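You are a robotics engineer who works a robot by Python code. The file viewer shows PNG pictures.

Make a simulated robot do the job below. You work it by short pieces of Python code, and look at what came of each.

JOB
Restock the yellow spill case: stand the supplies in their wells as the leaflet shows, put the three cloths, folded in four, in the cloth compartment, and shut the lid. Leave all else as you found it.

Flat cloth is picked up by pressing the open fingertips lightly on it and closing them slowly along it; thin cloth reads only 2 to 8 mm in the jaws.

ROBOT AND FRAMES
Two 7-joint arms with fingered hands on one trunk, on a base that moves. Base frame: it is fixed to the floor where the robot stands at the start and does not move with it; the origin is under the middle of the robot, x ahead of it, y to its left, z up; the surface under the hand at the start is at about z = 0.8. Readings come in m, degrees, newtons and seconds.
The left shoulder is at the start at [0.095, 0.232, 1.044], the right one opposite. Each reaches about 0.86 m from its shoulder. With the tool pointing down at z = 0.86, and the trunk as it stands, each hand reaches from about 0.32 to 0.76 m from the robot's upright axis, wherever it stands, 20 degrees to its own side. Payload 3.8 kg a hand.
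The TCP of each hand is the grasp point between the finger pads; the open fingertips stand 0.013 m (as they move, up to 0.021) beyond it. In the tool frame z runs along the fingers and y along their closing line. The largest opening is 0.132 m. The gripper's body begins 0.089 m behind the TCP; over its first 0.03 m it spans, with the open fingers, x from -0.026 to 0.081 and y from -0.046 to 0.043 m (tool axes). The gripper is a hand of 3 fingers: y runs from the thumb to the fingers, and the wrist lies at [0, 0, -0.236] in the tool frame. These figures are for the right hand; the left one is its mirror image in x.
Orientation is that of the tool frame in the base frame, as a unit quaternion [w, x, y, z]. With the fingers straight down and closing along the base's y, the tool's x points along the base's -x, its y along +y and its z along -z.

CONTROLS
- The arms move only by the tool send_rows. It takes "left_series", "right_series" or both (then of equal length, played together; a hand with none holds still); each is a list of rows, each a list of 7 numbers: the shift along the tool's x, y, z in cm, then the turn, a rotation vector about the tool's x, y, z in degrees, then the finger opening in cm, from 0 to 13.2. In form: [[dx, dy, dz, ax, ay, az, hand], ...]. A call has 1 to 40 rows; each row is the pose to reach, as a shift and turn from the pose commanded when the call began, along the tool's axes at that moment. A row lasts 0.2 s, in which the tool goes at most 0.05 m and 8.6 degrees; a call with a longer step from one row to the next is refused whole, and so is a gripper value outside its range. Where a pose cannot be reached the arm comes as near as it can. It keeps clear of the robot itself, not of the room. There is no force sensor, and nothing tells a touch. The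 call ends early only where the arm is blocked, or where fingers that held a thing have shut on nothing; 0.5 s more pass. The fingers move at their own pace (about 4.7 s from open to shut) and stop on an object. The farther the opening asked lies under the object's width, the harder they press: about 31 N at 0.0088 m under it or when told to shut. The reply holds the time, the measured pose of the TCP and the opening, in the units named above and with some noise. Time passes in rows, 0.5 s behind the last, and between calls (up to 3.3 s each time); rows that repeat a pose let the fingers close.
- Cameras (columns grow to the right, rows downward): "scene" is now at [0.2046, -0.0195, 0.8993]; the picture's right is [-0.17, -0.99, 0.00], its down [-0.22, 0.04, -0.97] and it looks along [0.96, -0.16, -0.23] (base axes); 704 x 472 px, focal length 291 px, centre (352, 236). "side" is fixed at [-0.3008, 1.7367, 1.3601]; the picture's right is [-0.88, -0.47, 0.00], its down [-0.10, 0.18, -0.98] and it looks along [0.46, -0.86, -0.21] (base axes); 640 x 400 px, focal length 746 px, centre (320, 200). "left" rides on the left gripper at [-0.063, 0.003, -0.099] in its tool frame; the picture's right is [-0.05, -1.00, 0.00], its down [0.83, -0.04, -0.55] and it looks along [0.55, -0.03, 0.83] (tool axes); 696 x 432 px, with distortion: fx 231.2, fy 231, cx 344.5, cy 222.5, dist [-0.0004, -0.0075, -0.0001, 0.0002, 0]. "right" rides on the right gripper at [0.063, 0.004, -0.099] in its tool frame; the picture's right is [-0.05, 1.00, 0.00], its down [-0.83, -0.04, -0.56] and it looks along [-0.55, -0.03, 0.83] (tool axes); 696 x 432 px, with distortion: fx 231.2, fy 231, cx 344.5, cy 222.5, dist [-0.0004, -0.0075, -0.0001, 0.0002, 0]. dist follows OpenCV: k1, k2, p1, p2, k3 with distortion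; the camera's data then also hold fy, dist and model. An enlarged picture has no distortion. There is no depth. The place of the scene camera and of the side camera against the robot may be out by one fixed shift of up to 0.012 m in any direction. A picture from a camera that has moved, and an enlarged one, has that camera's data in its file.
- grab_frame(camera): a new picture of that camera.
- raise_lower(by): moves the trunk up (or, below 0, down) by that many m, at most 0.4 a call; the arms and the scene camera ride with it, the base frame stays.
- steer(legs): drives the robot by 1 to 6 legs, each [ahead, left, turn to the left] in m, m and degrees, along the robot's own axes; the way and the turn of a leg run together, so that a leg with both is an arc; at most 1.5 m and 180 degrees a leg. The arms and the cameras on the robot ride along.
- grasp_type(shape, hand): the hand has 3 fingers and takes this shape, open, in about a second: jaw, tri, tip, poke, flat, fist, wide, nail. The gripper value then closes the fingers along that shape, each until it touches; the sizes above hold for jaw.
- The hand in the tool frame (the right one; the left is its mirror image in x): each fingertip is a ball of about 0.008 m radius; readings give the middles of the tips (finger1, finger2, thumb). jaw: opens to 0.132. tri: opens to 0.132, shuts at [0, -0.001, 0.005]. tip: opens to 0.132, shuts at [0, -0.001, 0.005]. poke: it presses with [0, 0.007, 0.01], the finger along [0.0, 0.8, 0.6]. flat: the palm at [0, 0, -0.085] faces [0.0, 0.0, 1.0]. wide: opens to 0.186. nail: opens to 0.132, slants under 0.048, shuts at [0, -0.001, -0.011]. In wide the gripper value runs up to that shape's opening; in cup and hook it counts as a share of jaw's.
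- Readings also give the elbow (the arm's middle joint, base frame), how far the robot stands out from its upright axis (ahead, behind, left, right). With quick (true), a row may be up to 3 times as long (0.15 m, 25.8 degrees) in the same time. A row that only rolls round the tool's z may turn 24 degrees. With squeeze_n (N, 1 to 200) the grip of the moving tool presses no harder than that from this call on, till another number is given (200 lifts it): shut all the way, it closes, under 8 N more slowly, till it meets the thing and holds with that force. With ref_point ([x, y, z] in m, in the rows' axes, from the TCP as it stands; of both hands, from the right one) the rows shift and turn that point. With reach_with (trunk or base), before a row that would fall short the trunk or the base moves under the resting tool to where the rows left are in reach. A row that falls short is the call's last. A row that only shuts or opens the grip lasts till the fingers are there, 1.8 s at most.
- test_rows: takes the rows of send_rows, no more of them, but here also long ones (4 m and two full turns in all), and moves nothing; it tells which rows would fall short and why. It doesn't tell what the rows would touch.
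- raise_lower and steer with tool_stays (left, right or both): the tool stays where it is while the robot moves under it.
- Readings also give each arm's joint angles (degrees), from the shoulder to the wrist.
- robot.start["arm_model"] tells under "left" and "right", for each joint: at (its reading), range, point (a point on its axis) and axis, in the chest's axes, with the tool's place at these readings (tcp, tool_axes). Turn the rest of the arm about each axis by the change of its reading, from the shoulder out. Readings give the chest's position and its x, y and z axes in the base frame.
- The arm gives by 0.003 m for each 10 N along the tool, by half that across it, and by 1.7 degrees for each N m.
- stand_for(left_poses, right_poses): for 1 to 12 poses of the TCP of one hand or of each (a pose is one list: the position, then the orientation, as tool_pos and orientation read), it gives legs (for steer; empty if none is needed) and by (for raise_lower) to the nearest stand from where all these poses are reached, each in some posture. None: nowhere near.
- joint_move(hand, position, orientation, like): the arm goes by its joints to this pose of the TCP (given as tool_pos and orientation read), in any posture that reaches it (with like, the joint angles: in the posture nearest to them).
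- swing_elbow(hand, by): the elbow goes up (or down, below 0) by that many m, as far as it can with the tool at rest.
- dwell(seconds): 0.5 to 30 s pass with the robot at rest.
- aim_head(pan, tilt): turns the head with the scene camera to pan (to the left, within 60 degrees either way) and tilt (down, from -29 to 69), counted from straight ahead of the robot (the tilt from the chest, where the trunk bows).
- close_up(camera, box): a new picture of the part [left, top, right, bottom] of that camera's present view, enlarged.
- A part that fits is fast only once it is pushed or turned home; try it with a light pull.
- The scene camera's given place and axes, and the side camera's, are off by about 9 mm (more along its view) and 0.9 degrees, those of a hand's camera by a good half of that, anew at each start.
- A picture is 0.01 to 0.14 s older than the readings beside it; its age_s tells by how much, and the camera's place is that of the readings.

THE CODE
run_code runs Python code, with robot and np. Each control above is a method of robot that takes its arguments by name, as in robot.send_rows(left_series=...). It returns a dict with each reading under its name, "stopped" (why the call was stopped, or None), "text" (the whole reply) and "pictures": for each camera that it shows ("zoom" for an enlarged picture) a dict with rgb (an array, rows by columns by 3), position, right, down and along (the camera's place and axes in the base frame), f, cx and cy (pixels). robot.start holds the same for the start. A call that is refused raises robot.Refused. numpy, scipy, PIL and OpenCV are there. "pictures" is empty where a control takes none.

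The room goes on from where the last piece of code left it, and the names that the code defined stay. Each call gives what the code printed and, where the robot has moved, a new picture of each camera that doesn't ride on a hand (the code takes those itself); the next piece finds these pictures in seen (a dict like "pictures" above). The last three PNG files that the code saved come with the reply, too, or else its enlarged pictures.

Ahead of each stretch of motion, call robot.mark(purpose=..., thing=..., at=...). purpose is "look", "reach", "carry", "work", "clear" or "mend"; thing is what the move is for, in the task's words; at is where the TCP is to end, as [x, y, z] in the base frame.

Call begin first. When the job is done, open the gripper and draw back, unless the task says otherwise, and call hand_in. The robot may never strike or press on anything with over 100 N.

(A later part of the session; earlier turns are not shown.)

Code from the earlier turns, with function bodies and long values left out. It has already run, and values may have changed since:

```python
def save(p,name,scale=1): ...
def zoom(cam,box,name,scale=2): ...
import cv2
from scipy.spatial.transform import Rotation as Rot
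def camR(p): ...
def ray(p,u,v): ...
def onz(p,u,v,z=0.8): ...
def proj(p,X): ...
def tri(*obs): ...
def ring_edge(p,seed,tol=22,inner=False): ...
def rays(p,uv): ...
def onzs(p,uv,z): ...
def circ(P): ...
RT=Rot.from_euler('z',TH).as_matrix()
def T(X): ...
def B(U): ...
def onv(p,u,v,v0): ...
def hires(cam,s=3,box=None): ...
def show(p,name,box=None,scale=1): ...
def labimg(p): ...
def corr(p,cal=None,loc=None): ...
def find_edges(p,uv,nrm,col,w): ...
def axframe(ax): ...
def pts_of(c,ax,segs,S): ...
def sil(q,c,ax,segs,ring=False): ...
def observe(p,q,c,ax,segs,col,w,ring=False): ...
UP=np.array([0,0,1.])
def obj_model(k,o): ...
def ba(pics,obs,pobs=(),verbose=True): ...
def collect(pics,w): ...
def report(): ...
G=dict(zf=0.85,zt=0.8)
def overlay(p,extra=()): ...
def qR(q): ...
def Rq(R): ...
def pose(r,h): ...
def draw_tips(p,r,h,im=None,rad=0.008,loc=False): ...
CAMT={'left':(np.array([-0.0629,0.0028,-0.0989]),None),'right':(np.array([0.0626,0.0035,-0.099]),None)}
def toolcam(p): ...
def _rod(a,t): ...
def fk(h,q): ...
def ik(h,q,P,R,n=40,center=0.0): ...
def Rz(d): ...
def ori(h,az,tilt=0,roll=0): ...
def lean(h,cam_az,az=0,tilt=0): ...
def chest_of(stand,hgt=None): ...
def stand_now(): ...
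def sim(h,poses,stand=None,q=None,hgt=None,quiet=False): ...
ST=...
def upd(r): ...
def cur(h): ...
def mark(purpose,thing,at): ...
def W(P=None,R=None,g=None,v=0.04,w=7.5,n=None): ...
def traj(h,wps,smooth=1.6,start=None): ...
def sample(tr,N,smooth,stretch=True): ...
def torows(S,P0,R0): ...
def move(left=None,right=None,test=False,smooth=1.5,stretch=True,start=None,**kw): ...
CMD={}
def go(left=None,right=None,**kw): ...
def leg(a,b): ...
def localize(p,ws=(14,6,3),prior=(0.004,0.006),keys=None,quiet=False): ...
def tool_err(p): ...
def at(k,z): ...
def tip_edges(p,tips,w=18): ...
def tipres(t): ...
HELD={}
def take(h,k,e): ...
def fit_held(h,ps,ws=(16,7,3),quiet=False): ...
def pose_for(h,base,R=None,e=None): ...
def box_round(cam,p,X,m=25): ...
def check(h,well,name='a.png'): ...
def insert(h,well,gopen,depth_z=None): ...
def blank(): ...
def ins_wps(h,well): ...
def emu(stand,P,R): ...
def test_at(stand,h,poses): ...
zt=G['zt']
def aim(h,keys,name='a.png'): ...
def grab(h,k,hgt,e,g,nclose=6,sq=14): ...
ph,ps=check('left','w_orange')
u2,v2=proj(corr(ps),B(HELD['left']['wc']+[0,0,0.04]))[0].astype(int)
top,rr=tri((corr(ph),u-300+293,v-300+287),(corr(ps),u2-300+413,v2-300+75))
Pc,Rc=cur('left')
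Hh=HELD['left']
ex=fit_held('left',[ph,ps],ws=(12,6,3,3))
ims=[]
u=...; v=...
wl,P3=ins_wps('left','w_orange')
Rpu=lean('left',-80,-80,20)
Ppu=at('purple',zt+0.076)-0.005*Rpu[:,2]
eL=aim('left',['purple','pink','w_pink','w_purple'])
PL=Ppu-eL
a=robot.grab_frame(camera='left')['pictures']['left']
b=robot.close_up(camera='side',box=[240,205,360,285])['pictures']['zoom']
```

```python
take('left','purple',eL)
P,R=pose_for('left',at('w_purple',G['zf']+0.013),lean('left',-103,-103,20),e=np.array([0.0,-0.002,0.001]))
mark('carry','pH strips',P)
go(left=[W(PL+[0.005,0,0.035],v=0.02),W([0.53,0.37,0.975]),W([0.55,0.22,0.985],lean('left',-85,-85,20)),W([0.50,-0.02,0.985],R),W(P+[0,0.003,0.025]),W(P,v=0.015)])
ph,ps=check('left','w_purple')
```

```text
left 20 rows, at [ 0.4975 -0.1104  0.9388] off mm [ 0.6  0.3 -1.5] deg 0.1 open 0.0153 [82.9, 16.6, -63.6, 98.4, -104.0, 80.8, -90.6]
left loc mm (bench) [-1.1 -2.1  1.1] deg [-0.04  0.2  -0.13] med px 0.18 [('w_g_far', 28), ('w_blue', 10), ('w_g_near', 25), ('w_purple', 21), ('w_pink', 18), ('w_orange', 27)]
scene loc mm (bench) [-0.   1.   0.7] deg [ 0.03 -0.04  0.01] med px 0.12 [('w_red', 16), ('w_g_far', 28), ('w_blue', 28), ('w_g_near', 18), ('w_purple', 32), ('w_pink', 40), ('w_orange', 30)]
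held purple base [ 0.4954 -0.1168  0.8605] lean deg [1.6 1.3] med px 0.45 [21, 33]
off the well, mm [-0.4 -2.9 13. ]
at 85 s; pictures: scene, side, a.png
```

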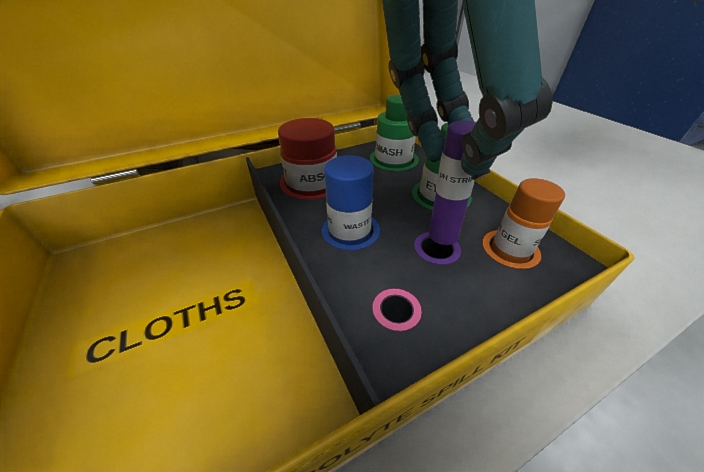

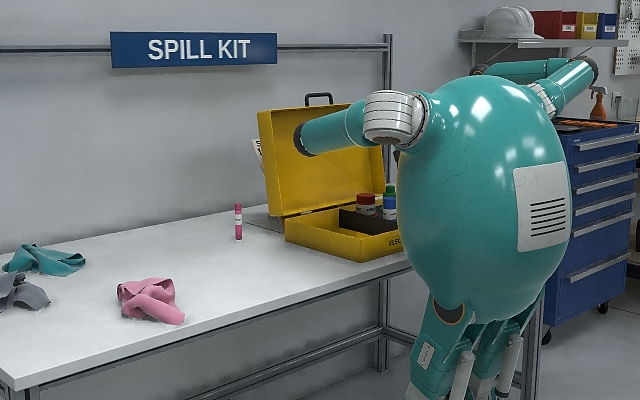

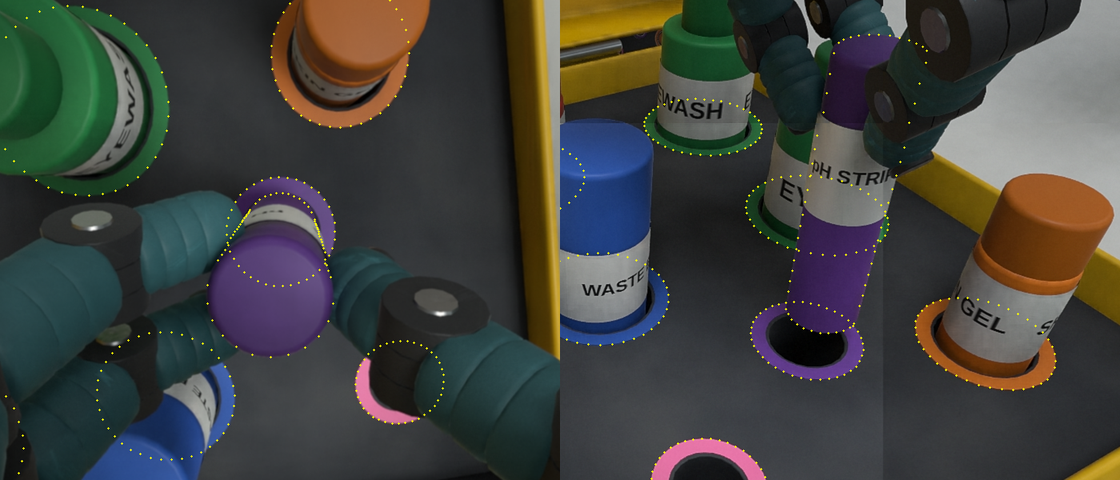

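```python
wl,P3=ins_wps('left','w_purple'); mark('carry','pH strips',P3)
go(left=wl); assert abs(cur('left')[0][2]-P3[2])<0.003
HELD.pop('left'); mark('clear','pH strips',P3+[0,0.01,0.06])
go(left=[W(g=0.034,n=3),W(P3+[0,0.008,0.065],v=0.025)],smooth=1.0)
Rpk=lean('left',-25,-25,7); Ppk=at('pink',zt+0.086)-0.005*Rpk[:,2]
mark('reach','chalk',Ppk)
go(left=[W([0.53,0.03,0.98],lean('left',-75,-75,14),0.046),W([0.64,0.29,0.98],lean('left',-35,-35,8)),W([0.76,0.31,0.965],Rpk),W(Ppk+[-0.005,0.002,0.048])])
eL=aim('left',['pink'])
```

```text
left 8 rows, at [ 0.4957 -0.1095  0.8872] off mm [ 0.  -0.1  1.5] deg 0.2 open 0.0153 [79.7, 15.2, -68.9, 96.9, -109.1, 77.4, -91.0]
left 7 rows, at [ 0.4958 -0.1011  0.9504] off mm [ 0.1  0.3 -0.3] deg 0.0 open 0.0337 [84.2, 17.5, -63.1, 100.7, -103.5, 83.1, -88.8]
left 17 rows, at [0.8146 0.2917 0.9434] off mm [-0.2  1.2  1.1] deg 0.2 open 0.0456 [76.2, 52.1, -53.4, 68.0, -102.4, 89.3, -78.0]
left loc mm (bench) [-0.6 -1.4  1.2] deg [-0.14 -0.06  0.01] med px 0.33 [('pink', 31)]
tool err mm [-0.5 -1.7  1.1]
at 93 s; pictures: scene, side, a.png
```

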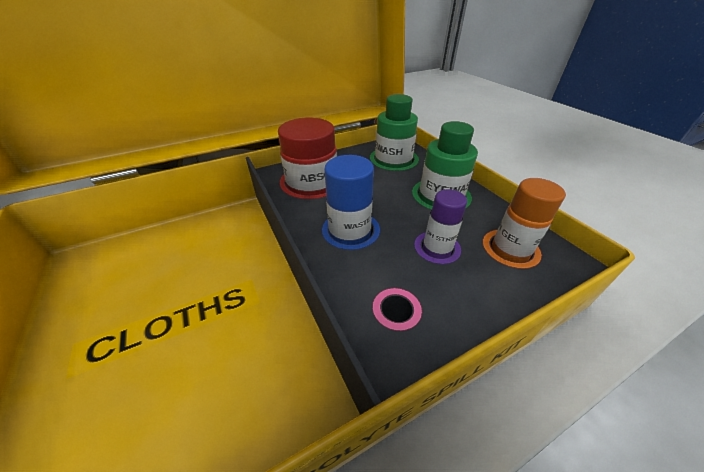

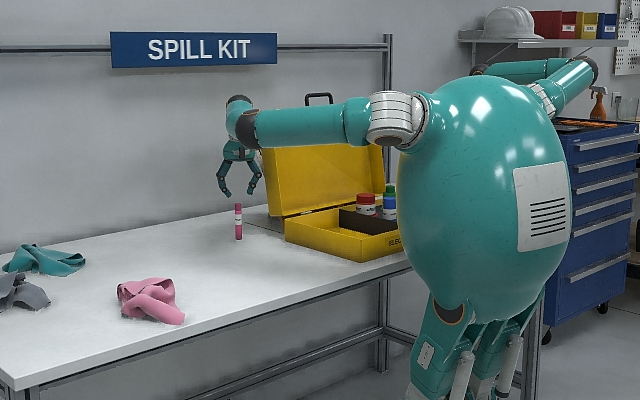

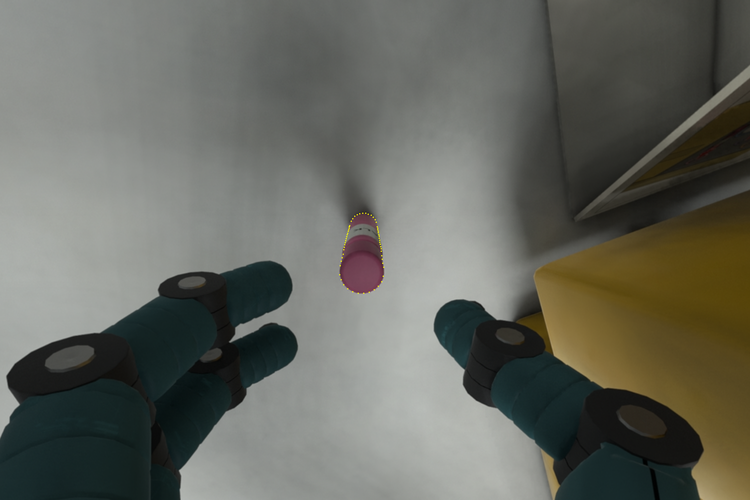

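```python
PL=Ppk-eL-0.002*Rpk[:,1]; mark('reach','chalk',PL)
go(left=[W(PL,Rpk,0.04,v=0.02),W(n=0.5),W(g=0.0,n=5)],stretch=False,squeeze_n=10)
print(ST['left_fingertips']); assert ST['left_opening']>0.005
take('left','pink',eL)
P,R=pose_for('left',at('w_pink',G['zf']+0.013),lean('left',-55,-55,7),e=np.array([-0.001,-0.002,0.001]))
mark('carry','chalk',P)
go(left=[W(PL+[-0.003,0.003,0.04],v=0.02),W([0.74,0.315,0.975]),W([0.62,0.27,0.985]),W([0.50,0.0,0.98],R),W(P+[0,0,0.02]),W(P,v=0.015)])
ph,ps=check('left','w_pink')
```

```text
left 10 rows, at [0.8198 0.2877 0.8927] off mm [ 0.3 -0.6 -0.5] deg 0.4 open 0.0119 [73.1, 49.1, -55.1, 64.7, -104.6, 84.1, -79.2]
[[-0.0117, 0.0153, 0.0045], [0.0116, 0.0155, 0.0048], [0.0, -0.0109, 0.0024]]
left 20 rows, at [ 0.4621 -0.0495  0.9539] off mm [ 1.1 -2.1  3.9] deg 0.5 open 0.0105 [89.8, 17.0, -67.3, 109.9, -102.2, 94.6, -28.3]
left loc mm (bench) [ 0.5 -1.   1.5] deg [-0.06 -0.05 -0.05] med px 0.22 [('w_red', 15), ('w_blue', 26), ('w_purple', 31), ('w_pink', 29), ('w_orange', 23)]
scene loc mm (bench) [0.  0.8 0.7] deg [ 0.05 -0.03  0.01] med px 0.10 [('w_red', 16), ('w_blue', 28), ('w_g_near', 6), ('w_purple', 18), ('w_pink', 32), ('w_orange', 30)]
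held pink base [ 0.4643 -0.0524  0.8651] lean deg [1. 3.] med px 0.66 [19, 34]
off the well, mm [ 2.3 -4.3 17.6]
at 100 s; pictures: scene, side, a.png
```

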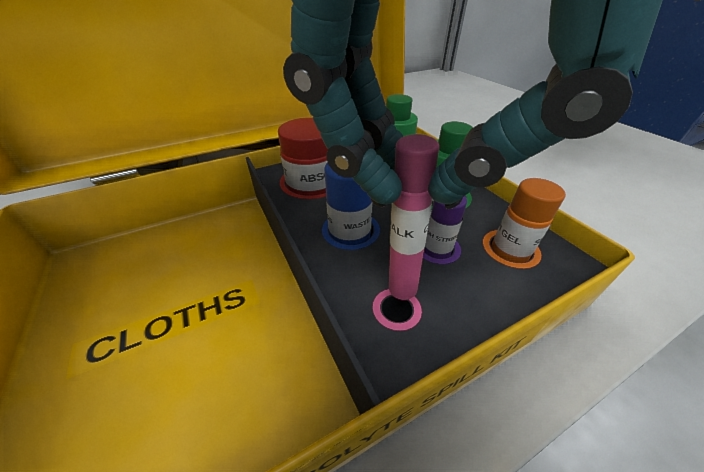

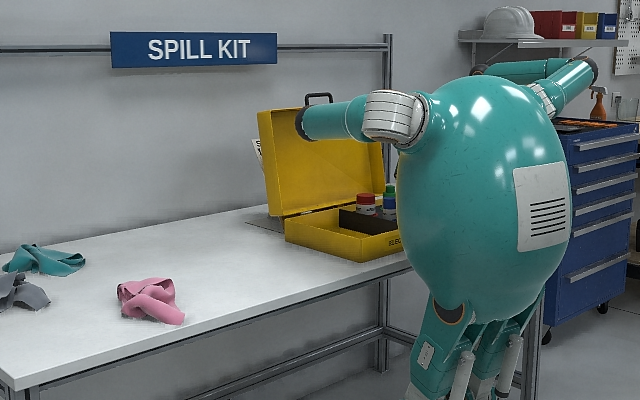

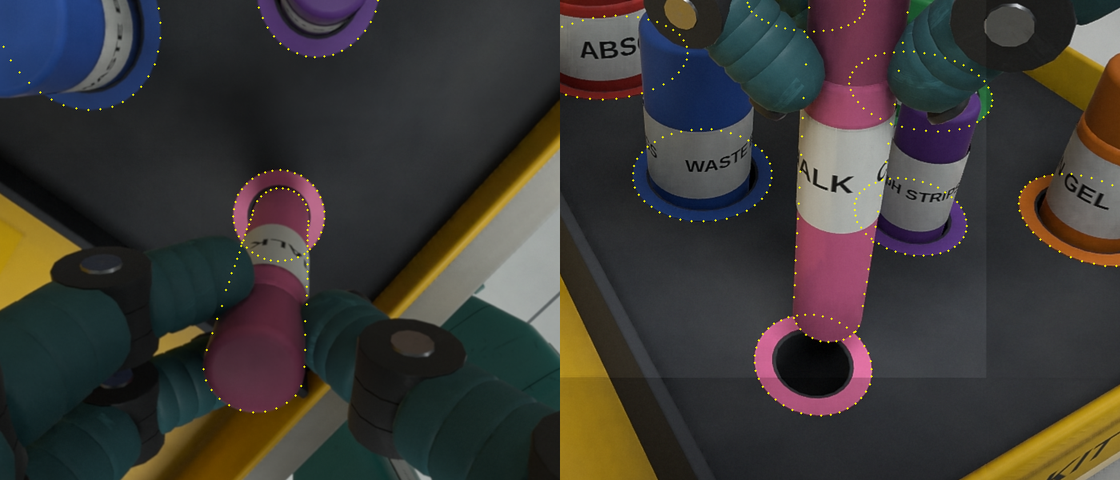

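```python
def tcp_now(h):
    p=robot.grab_frame(camera=h)['pictures'][h]; t,M=CAMT[h]; R=Rot.from_matrix(camR(p).T@M).as_matrix(); return T(p['position']-R@t),RT.T@R
print(tcp_now('left')[0],cur('left')[0],CMD['left'][0]); t,M=CAMT['left']; print(T(ph['position']-Rot.from_matrix(camR(ph).T@M).as_matrix()@t))
print(T(ps['position']),ST['chest position'],ST['trunk travel left (down, up)'])
wl,P3=ins_wps('left','w_pink'); print(move(left=wl,test=True)); blank()
```

```text
[ 0.4624 -0.0493  0.954 ] [ 0.4621 -0.0495  0.9539] [ 0.461  -0.0474  0.95  ]
[ 0.4624 -0.0493  0.954 ]
[0.3783 0.0312 1.0281] [0.1884, 0.0411, 1.1804] [-0.478, 0.004]
8 rows: every row is in reach
True
at 100 s; pictures: scene, side, a.png
```

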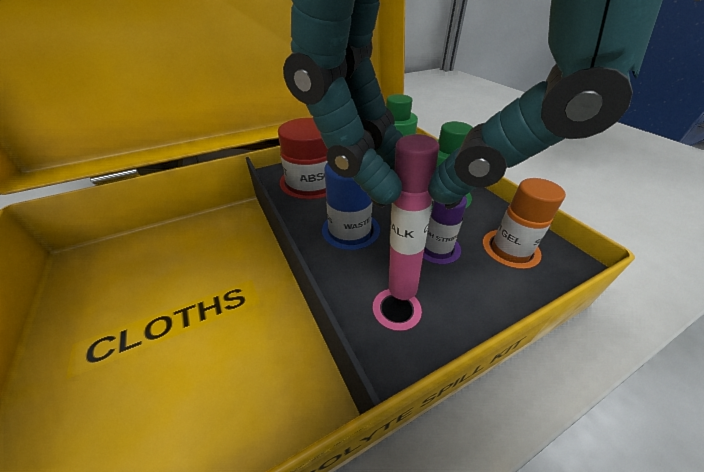

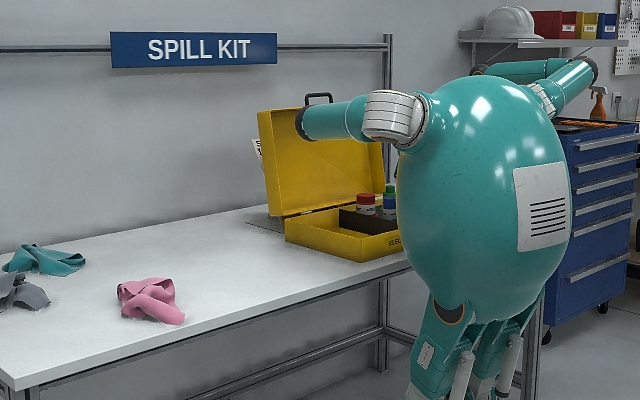

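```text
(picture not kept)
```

```python
P1,R=pose_for('left',at('w_pink',G['zf']+0.007)); mark('carry','chalk',P3)
go(left=[W(P1,R,n=2)]); ph,ps=check('left','w_pink')
off=(HELD['left']['wc']-at('w_pink',0))[:2]
if np.linalg.norm(off)<0.002:
    P2,R=pose_for('left',at('w_pink',G['zf']+0.003)); P3,_=pose_for('left',at('w_pink',G['zt']+0.004))
    go(left=[W(P2,R,n=1),W(P2-[0,0,0.012],v=0.008),W(P3,v=0.014)])
```

```text
left 4 rows, at [ 0.459  -0.049   0.9431] off mm [ 0.7  0.8 -0.1] deg 0.3 open 0.0102 [90.6, 14.9, -69.4, 108.3, -102.6, 95.9, -27.5]
left loc mm (bench) [ 0.3 -1.3  1.4] deg [-0.07 -0.04 -0.08] med px 0.21 [('w_red', 13), ('w_blue', 26), ('w_purple', 30), ('w_pink', 30), ('w_orange', 20)]
scene loc mm (bench) [0.  0.9 0.7] deg [ 0.04 -0.04 -0.  ] med px 0.12 [('w_red', 16), ('w_blue', 25), ('w_purple', 19), ('w_pink', 32), ('w_orange', 30)]
held pink base [ 0.4631 -0.0475  0.8544] lean deg [-0.3  0.1] med px 0.61 [29, 37]
off the well, mm [1.1 0.6 6.9]
left 7 rows, at [ 0.4578 -0.05    0.8971] off mm [-0.6 -0.4  1. ] deg 0.2 open 0.0092 [86.9, 13.9, -74.3, 106.8, -107.3, 92.2, -28.3]
at 103 s; pictures: scene, side, a.png
```

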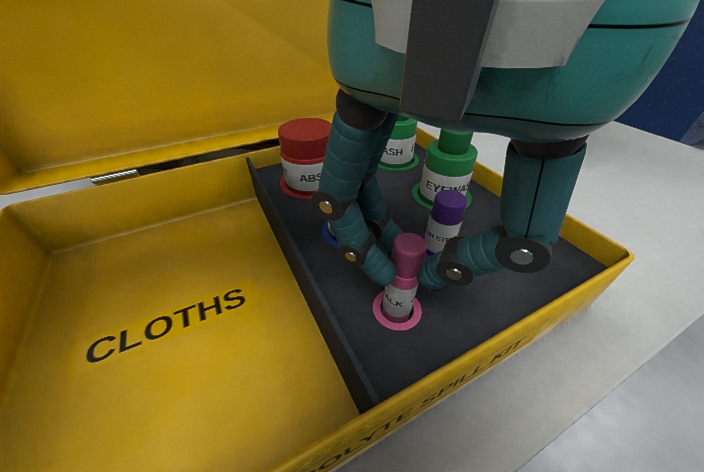

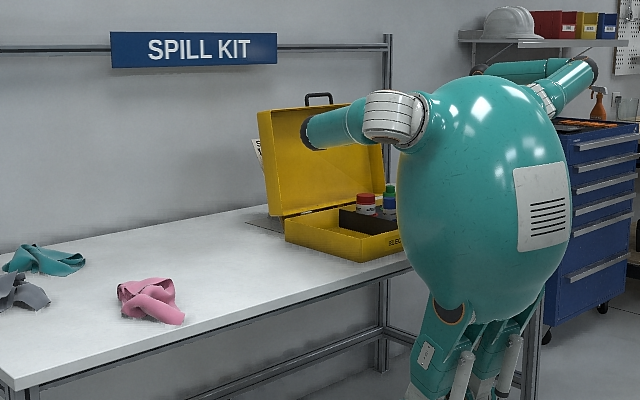

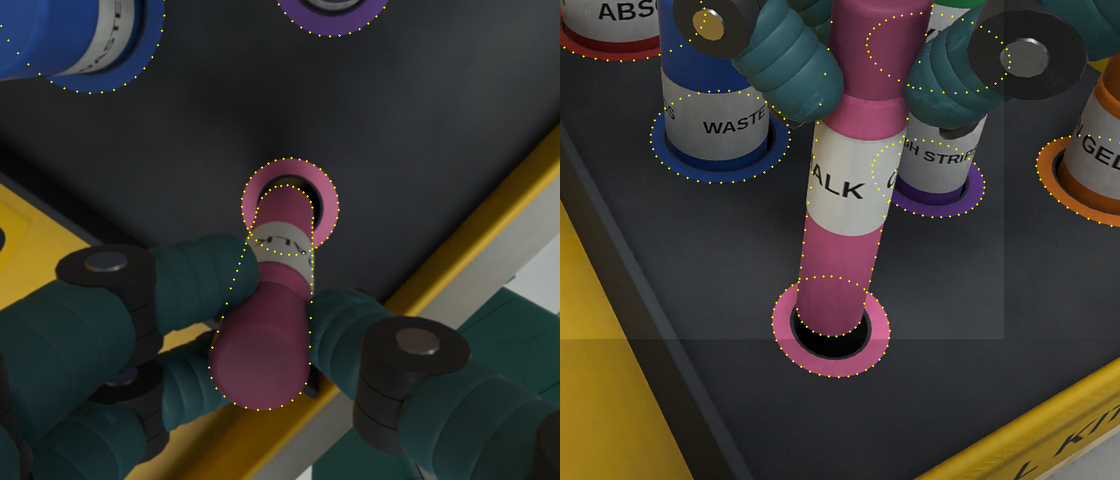

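```python
HELD.pop('left'); standC=(0.12,0.55,0)
mark('clear','chalk',P3+[0,0,0.07])
Pl,Rl=emu(standC,[0.54,0.76,1.06],lean('left',0))
go(left=[W(g=0.03,n=3),W(P3+[0.002,0,0.06],v=0.025)],smooth=1.0)
mark('reach','pink cloth',[0.54,0.76,1.06])
go(left=[W([0.52,0.05,1.0],None,0.06),W(Pl,Rl)])
Sx=hires('scene',2,[176,60,640,380]); show(Sx,'b.png')
r=upd(robot.steer(legs=[leg(stand_now(),standC)])); print(stand_now(),cur('left')[0],cur('right')[0])
r=upd(robot.aim_head(pan=15,tilt=32))
HS=hires('scene',3); HL=hires('left',3); show(HS,'a.png',None,0.6); show(HL,'c.png',None,0.6)
```

```text
left 7 rows, at [ 0.4599 -0.0499  0.955 ] off mm [-0.4 -0.2 -1.1] deg 0.2 open 0.0303 [91.2, 14.9, -67.7, 107.8, -101.1, 97.1, -28.1]
left 11 rows, at [0.6274 0.2442 1.0598] off mm [-0.2  0.6 -0.2] deg 0.3 open 0.0598 [85.5, 66.8, -54.2, 109.6, -80.3, 102.1, -26.6]
(np.float64(0.11882487118933655), np.float64(0.5537497178210004), np.float64(0.0)) [0.5386 0.7652 1.0588] [0.5239 0.1119 1.019 ]
at 114 s; pictures: scene, side, b.png, a.png, c.png
```

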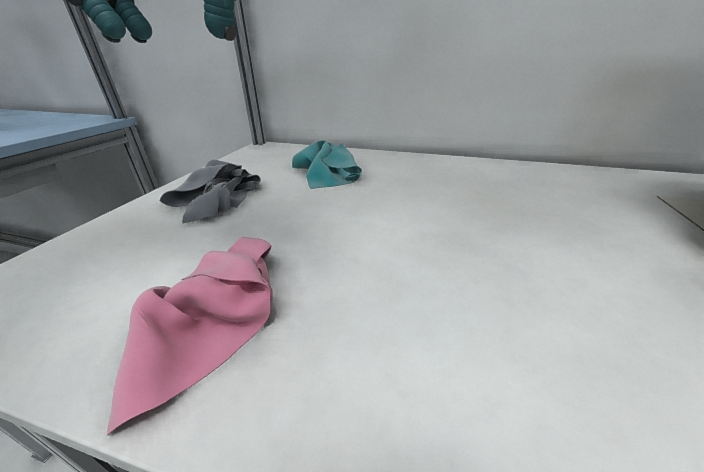

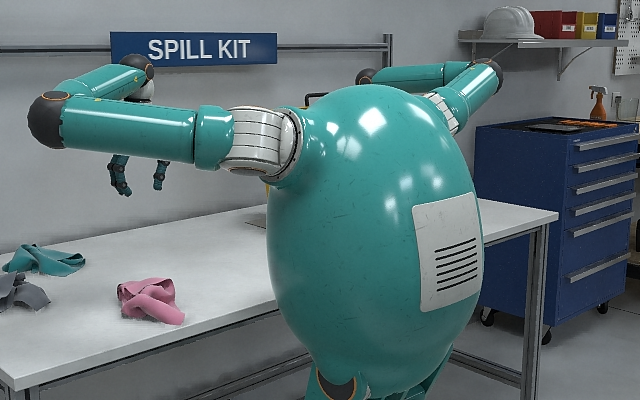

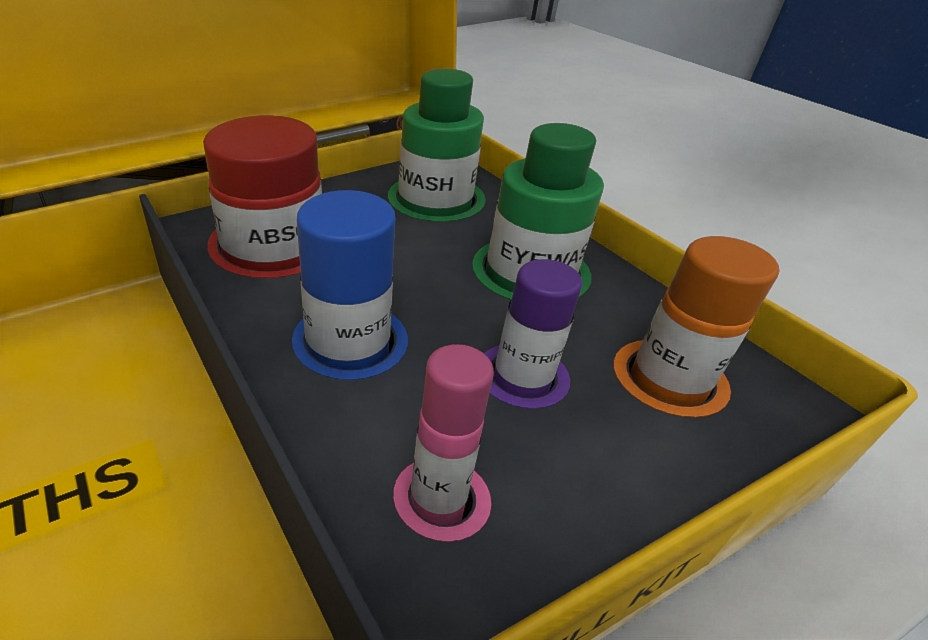

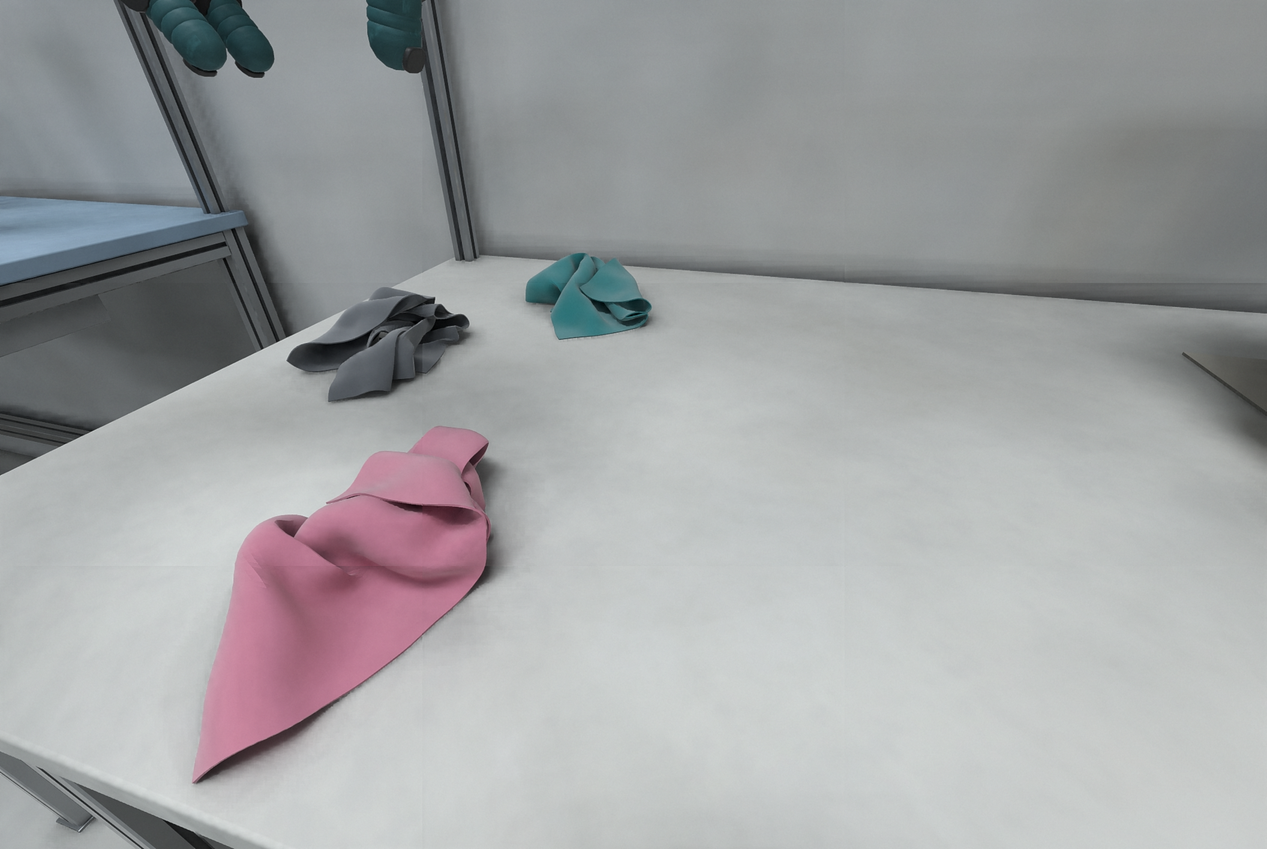

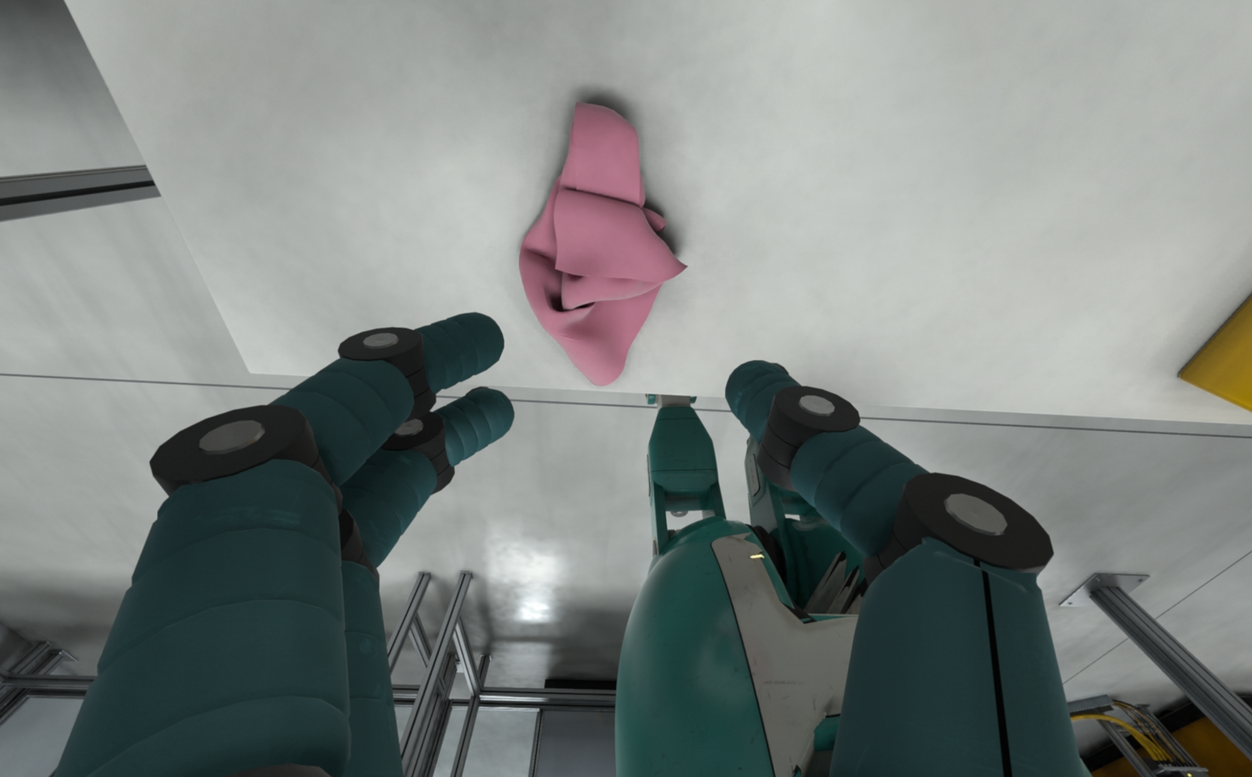

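```python
def view(cam,X,rad=0.14,s=None):
    """enlarged picture round the bench point X, with the corrected camera"""
    g=robot.grab_frame(camera=cam)['pictures'][cam]; g['cam']=cam; q=corr(g); q['dist']=None
    d=(B(X)-q['position'])@q['along']; u,v=proj(q,B(X))[0]; rp=rad*q['f']/d; W_,H_={'scene':(704,472),'side':(640,400)}.get(cam,(696,432))
    box=[max(0,u-rp),max(0,v-rp),min(W_,u+rp),min(H_,v+rp)]
    s=s or min(6,max(1.2,700/(2*rp))); p=hires(cam,s,[float(x) for x in box]); return corr(p)
def grid(p):
    im=p['rgb'].copy(); H_,W_=im.shape[:2]
    for x in range(0,W_,100): cv2.line(im,(x,0),(x,8),(255,255,0),1); cv2.putText(im,str(x),(x+2,18),0,0.35,(255,255,0),1)
    for y in range(100,H_,100): cv2.line(im,(0,y),(8,y),(255,255,0),1); cv2.putText(im,str(y),(10,y+4),0,0.35,(255,255,0),1)
    return im
def triT(*o): X,r=tri(*o); return T(X),r
V1=view('left',[0.53,0.75,0.83],0.15,5); V2=view('scene',[0.52,0.75,0.82],0.14); V3=view('side',[0.53,0.75,0.83],0.11)
show(grid(V1),'a.png'); show(grid(V2),'b.png'); show(grid(V3),'c.png')
```

```text
at 114 s; pictures: a.png, b.png, c.png
```

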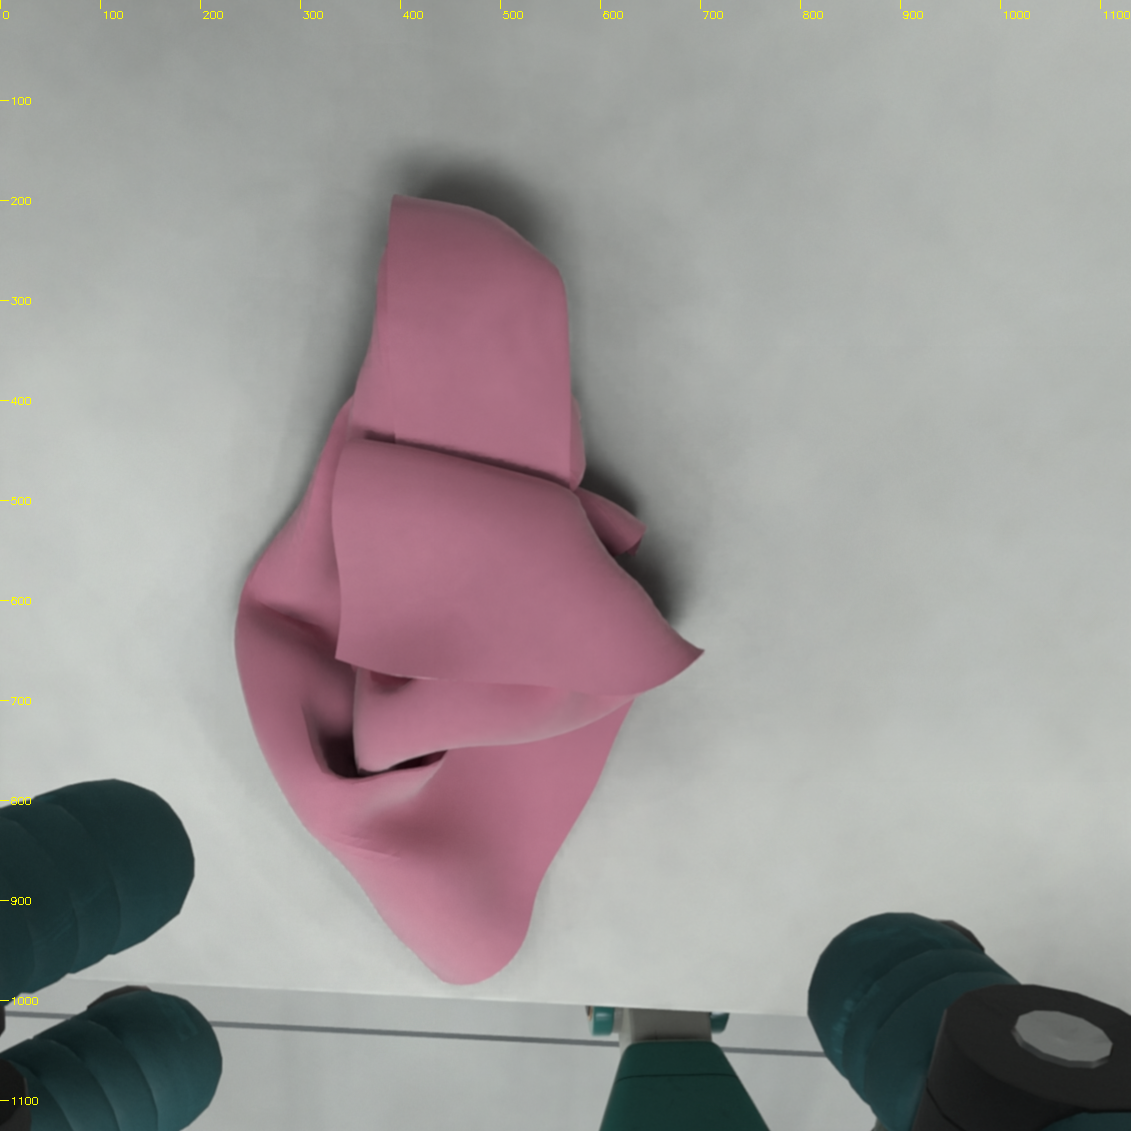

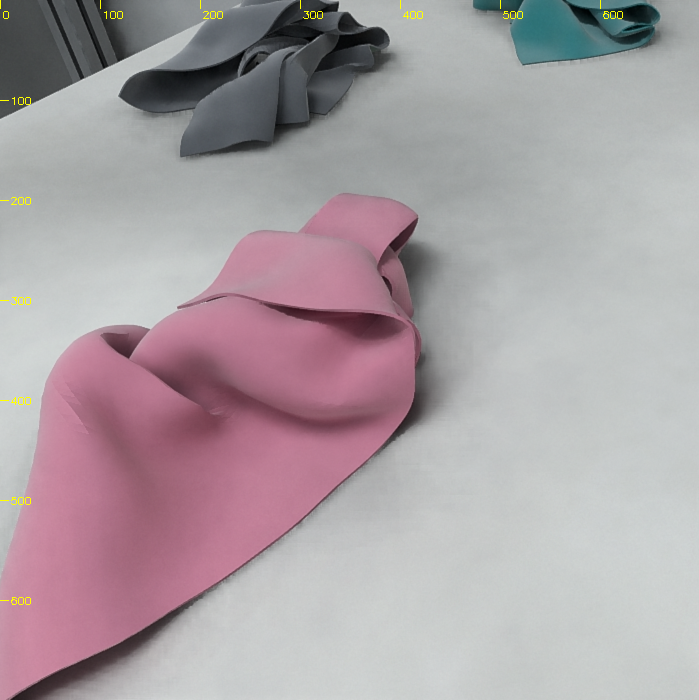

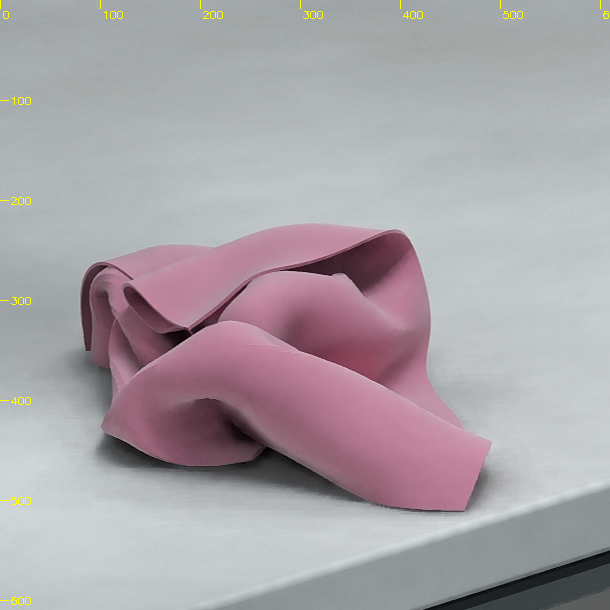

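```python
cS=corr(HS)
print('B',triT((V1,335,658),(V2,177,307),(V3,190,332)))
print('A',triT((cS,194/.6,782/.6),(V3,465,511)), T(onz(cS,194/.6,782/.6,zt+0.002)),T(onz(V3,465,511,zt+0.002)))
print('apex',triT((V1,703,651),(V2,403,319),(V3,400,231)))
print('far',triT((V1,394,196),(V2,342,193)), triT((V1,394,196),(V3,85,350)))
def epi(pa,uv,pb,zs):
    return [(z,np.round(T(onz(pa,*uv,z))[:2],3),np.round(proj(pb,onz(pa,*uv,z))[0])) for z in zs]
for l in epi(V3,(491,441),cS,[0.805,0.815,0.825,0.835]): print(l[0],l[1],l[2]*0.6)
for l in epi(V1,(465,985),V3,[0.805,0.815,0.825,0.835]): print(l)
for l in epi(V1,(530,920),V3,[0.805,0.815,0.825,0.835]): print(l)
print(proj(V1,onz(V3,465,511,zt+0.002)))
print('edge',T(onzs(cS,np.array([(194,782),(250,746),(300,724),(400,656),(478,582),(487,560)])/.6,zt+0.004)))
print('table edge',T(onzs(V1,[(100,980),(800,1015)],zt)),T(onzs(cS,np.array([(0,738),(265,848)])/.6,zt)))
V4=view('scene',[0.41,0.745,0.81],0.07); show(grid(V4),'a.png')
```

```text
B (array([0.5059, 0.811 , 0.8412]), [0.0005, 0.0006, 0.0002])
A (array([0.3818, 0.7836, 0.8026]), [0.0002, 0.0002]) [0.381  0.7811 0.8054] [0.3761 0.7875 0.8054]
apex (array([0.5147, 0.7164, 0.8523]), [0.002, 0.0028, 0.0026])
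far (array([0.6048, 0.7976, 0.835 ]), [0.0047, 0.0047]) (array([0.6083, 0.7959, 0.8047]), [0.0006, 0.0006])
0.805 [0.425 0.744] [348.6 701.4]
0.815 [0.403 0.758] [274.2 730.2]
0.825 [0.38  0.773] [184.2 765. ]
0.835 [0.358 0.788] [ 74.4 807.6]
(0.805, array([0.383, 0.775]), array([486., 497.]))
(0.815, array([0.389, 0.775]), array([475., 464.]))
(0.825, array([0.395, 0.774]), array([464., 431.]))
(0.835, array([0.401, 0.774]), array([453., 398.]))
(0.805, array([0.41 , 0.753]), array([494., 460.]))
(0.815, array([0.415, 0.754]), array([483., 428.]))
(0.825, array([0.42 , 0.754]), array([471., 397.]))
(0.835, array([0.426, 0.754]), array([460., 366.]))
[[428.7736 999.7168]]
edge [[0.3806 0.7794 0.8074]
 [0.3974 0.7692 0.8074]
 [0.4103 0.7556 0.8074]
 [0.4497 0.7331 0.8074]
 [0.5006 0.7186 0.8074]
 [0.5167 0.7215 0.8074]]
table edge [[0.3784 0.9038 0.8034]
 [0.3738 0.6537 0.8034]] [[0.3739 0.8815 0.8034]
 [0.3706 0.7363 0.8034]]
at 114 s; pictures: a.png
```

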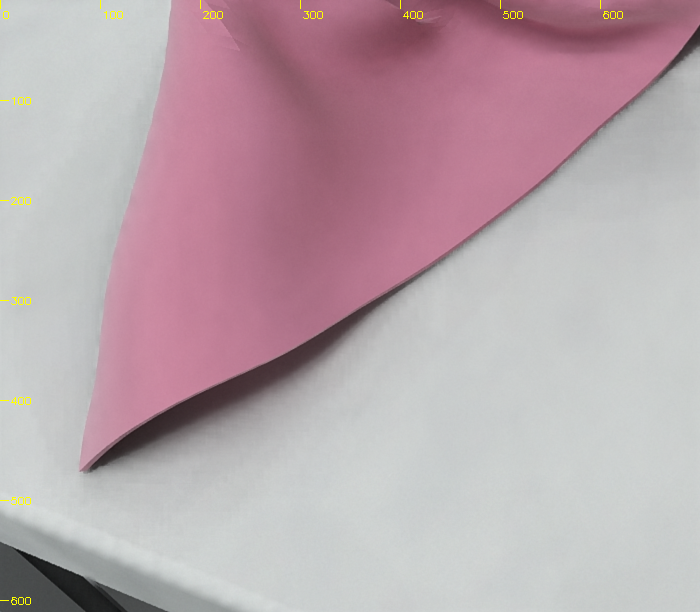

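```python
PA=np.array([0.404,0.779,0.816]); RA=lean('left',15)
mark('reach','pink cloth, first corner',PA)
go(left=[W([0.43,0.778,0.92],RA,0.042),W(PA+[0,0,0.035],v=0.025)])
V1=view('left',[0.41,0.779,0.82],0.07); V2=view('scene',[0.41,0.779,0.83],0.07)
def dots(p,X,col=(255,255,0)):
    im=grid(p) if isinstance(p,dict) and 'dots' not in p else p['dots']
    for u,v in proj(p,B(np.atleast_2d(X))): cv2.circle(im,(int(u),int(v)),4,col,1)
    return im
def tips(h,P=None,R=None):
    P0,R0=cur(h); P=P0 if P is None else P; R=R0 if R is None else R; return np.array([P+R@t for t in ST[h+'_fingertips']])
def side_by_side(*ims):
    H_=max(i.shape[0] for i in ims); return np.hstack([np.pad(i,((0,H_-i.shape[0]),(0,4),(0,0))) for i in ims])
X=np.r_[tips('left'),tips('left',PA),[PA-[0,0,0.005]]]
show(side_by_side(dots(V1,X),dots(V2,X)),'a.png')
```

```text
left 9 rows, at [0.4035 0.7792 0.8509] off mm [-0.5  0.2 -0.1] deg 0.2 open 0.0422 [57.9, 72.1, -66.5, 137.6, -109.1, 82.2, 3.7]
at 116 s; pictures: scene, side, a.png
```

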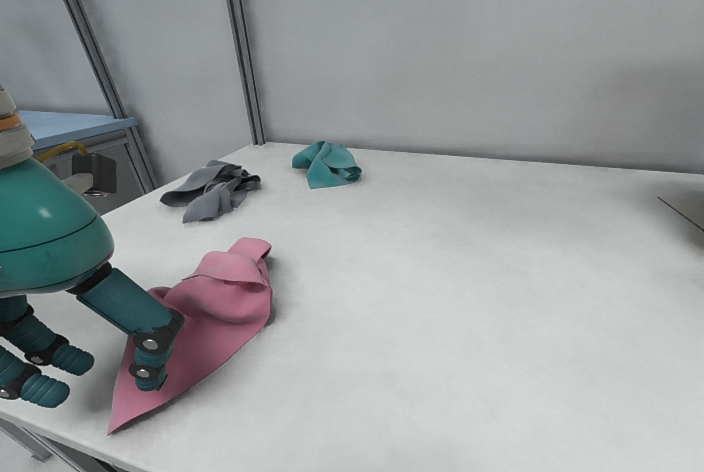

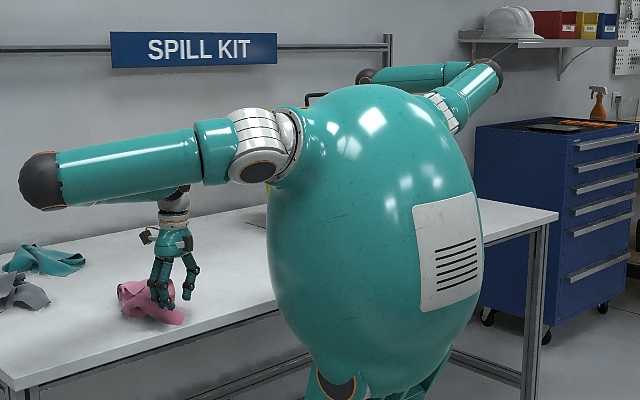

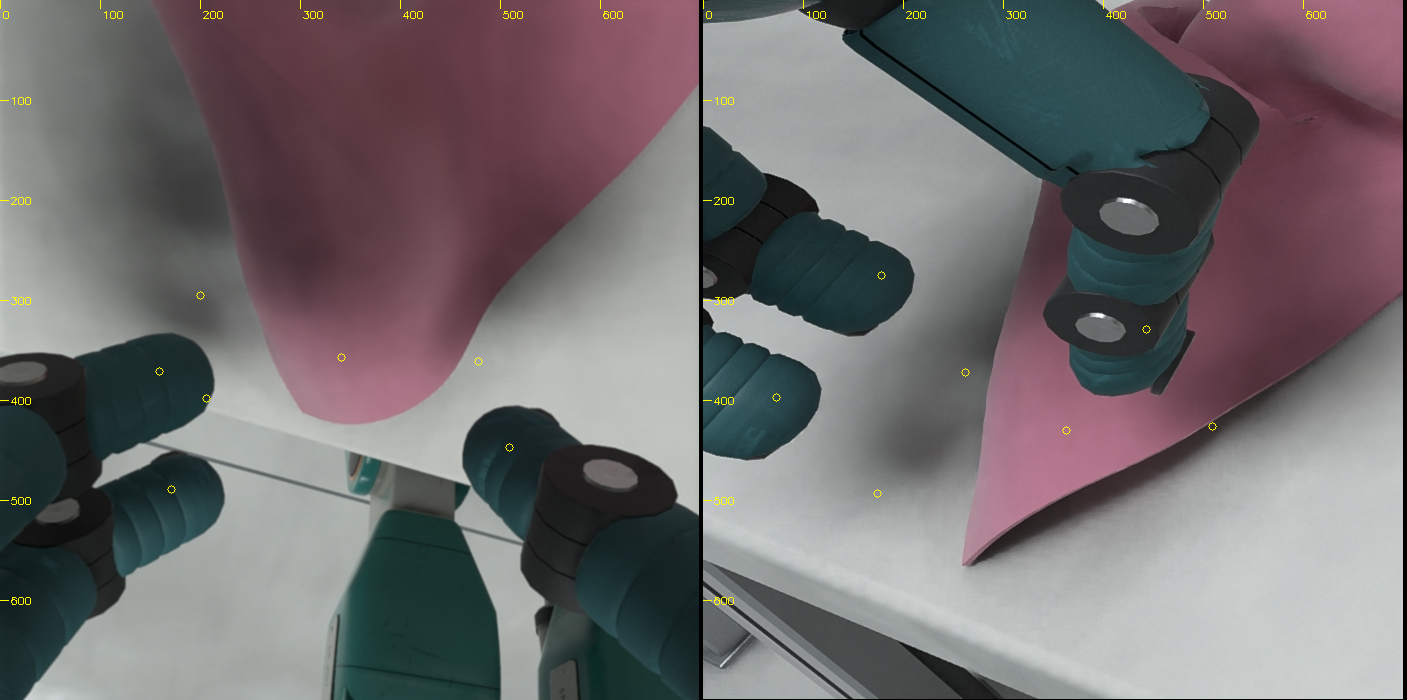

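```python
def closing(g0,step=0.005): return [W(g=float(x),n=1) for x in np.arange(g0-step,0.004,-step)]+[W(g=0.0,n=3)]
go(left=[W(PA+[0,-0.001,0],None,0.046,v=0.015),W(n=1)]+closing(0.046),smooth=1.0,squeeze_n=25)
print(ST['left_fingertips'])
V1=view('left',[0.41,0.779,0.82],0.06); V2=view('scene',[0.41,0.779,0.83],0.06); V3=view('side',[0.41,0.779,0.83],0.06)
show(side_by_side(grid(V1),grid(V2),grid(V3)),'a.png',None,0.8)
```

```text
left 16 rows, at [0.4049 0.7781 0.8159] off mm [ 0.9  0.1 -0.1] deg 0.1 open 0.0061 [54.5, 69.3, -69.0, 134.4, -114.8, 80.3, 2.9]
[[-0.012, 0.0067, 0.0029], [0.0119, 0.0052, 0.0023], [-0.0001, -0.0031, 0.0005]]
at 120 s; pictures: scene, side, a.png
```

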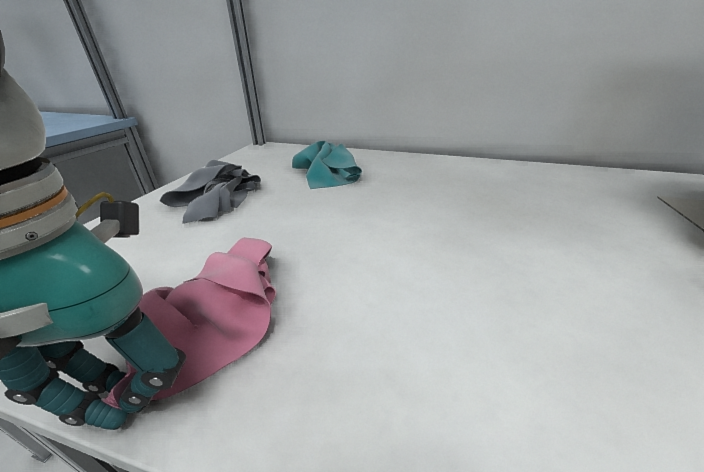

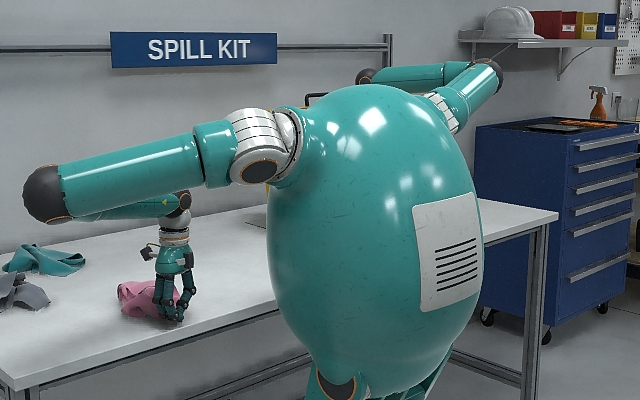

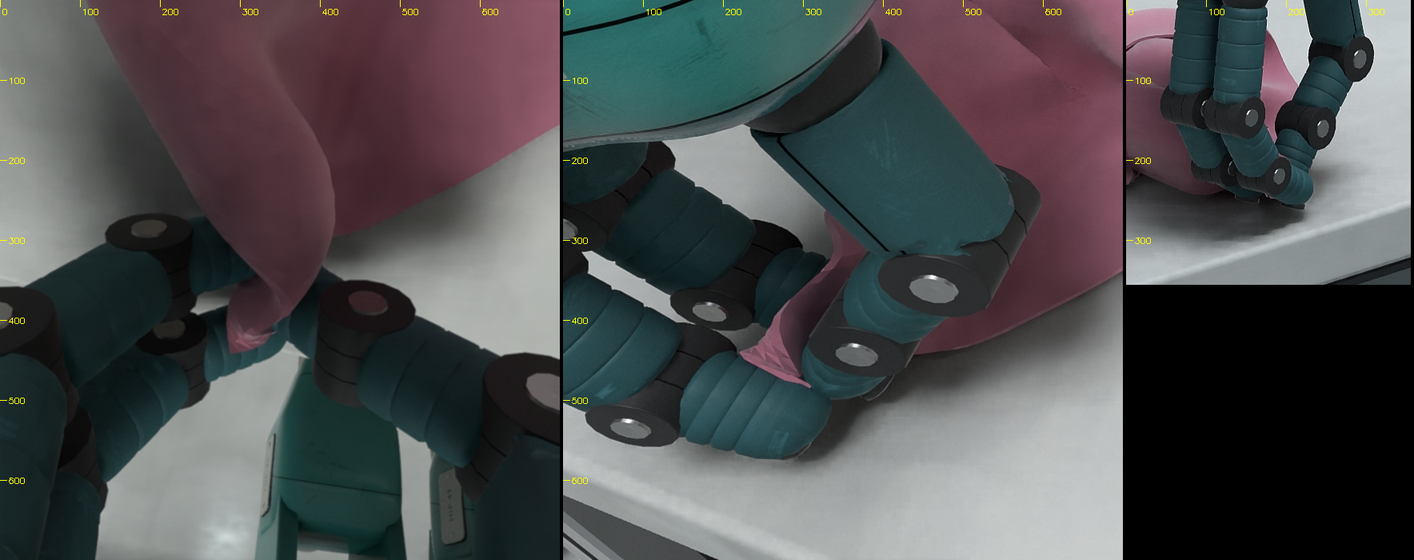

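```python
mark('work','pink cloth: lift by a corner to hang it out',[0.55,0.66,1.23])
wl=[W([0.42,0.775,0.90],v=0.025),W([0.50,0.74,1.05],lean('left',-15,0,10),v=0.035),W([0.55,0.66,1.23],lean('left',-45,-10,28),v=0.035)]
wr=[W([0.56,0.33,1.0],lean('right',90,80,75),0.06)]
go(left=wl,right=wr)
r=upd(robot.aim_head(pan=10,tilt=10))
HS=corr(hires('scene',2)); HR=corr(hires('right',2)); show(side_by_side(grid(HS)[:,300:1000],grid(HR)[:,300:1100]),'a.png')
```

```text
left 18 rows, at [0.5495 0.6598 1.2301] off mm [-0.5 -0.2  0.1] deg 0.3 open 0.0041 [110.9, 60.7, -54.4, 112.2, -84.6, 99.5, -56.9]
right 18 rows, at [0.5592 0.3302 0.9993] off mm [-0.8  0.2 -0.7] deg 0.2 open 0.0592 [34.0, 78.7, -37.4, 97.7, 158.8, -54.4, -13.0]
at 127 s; pictures: scene, side, a.png
```

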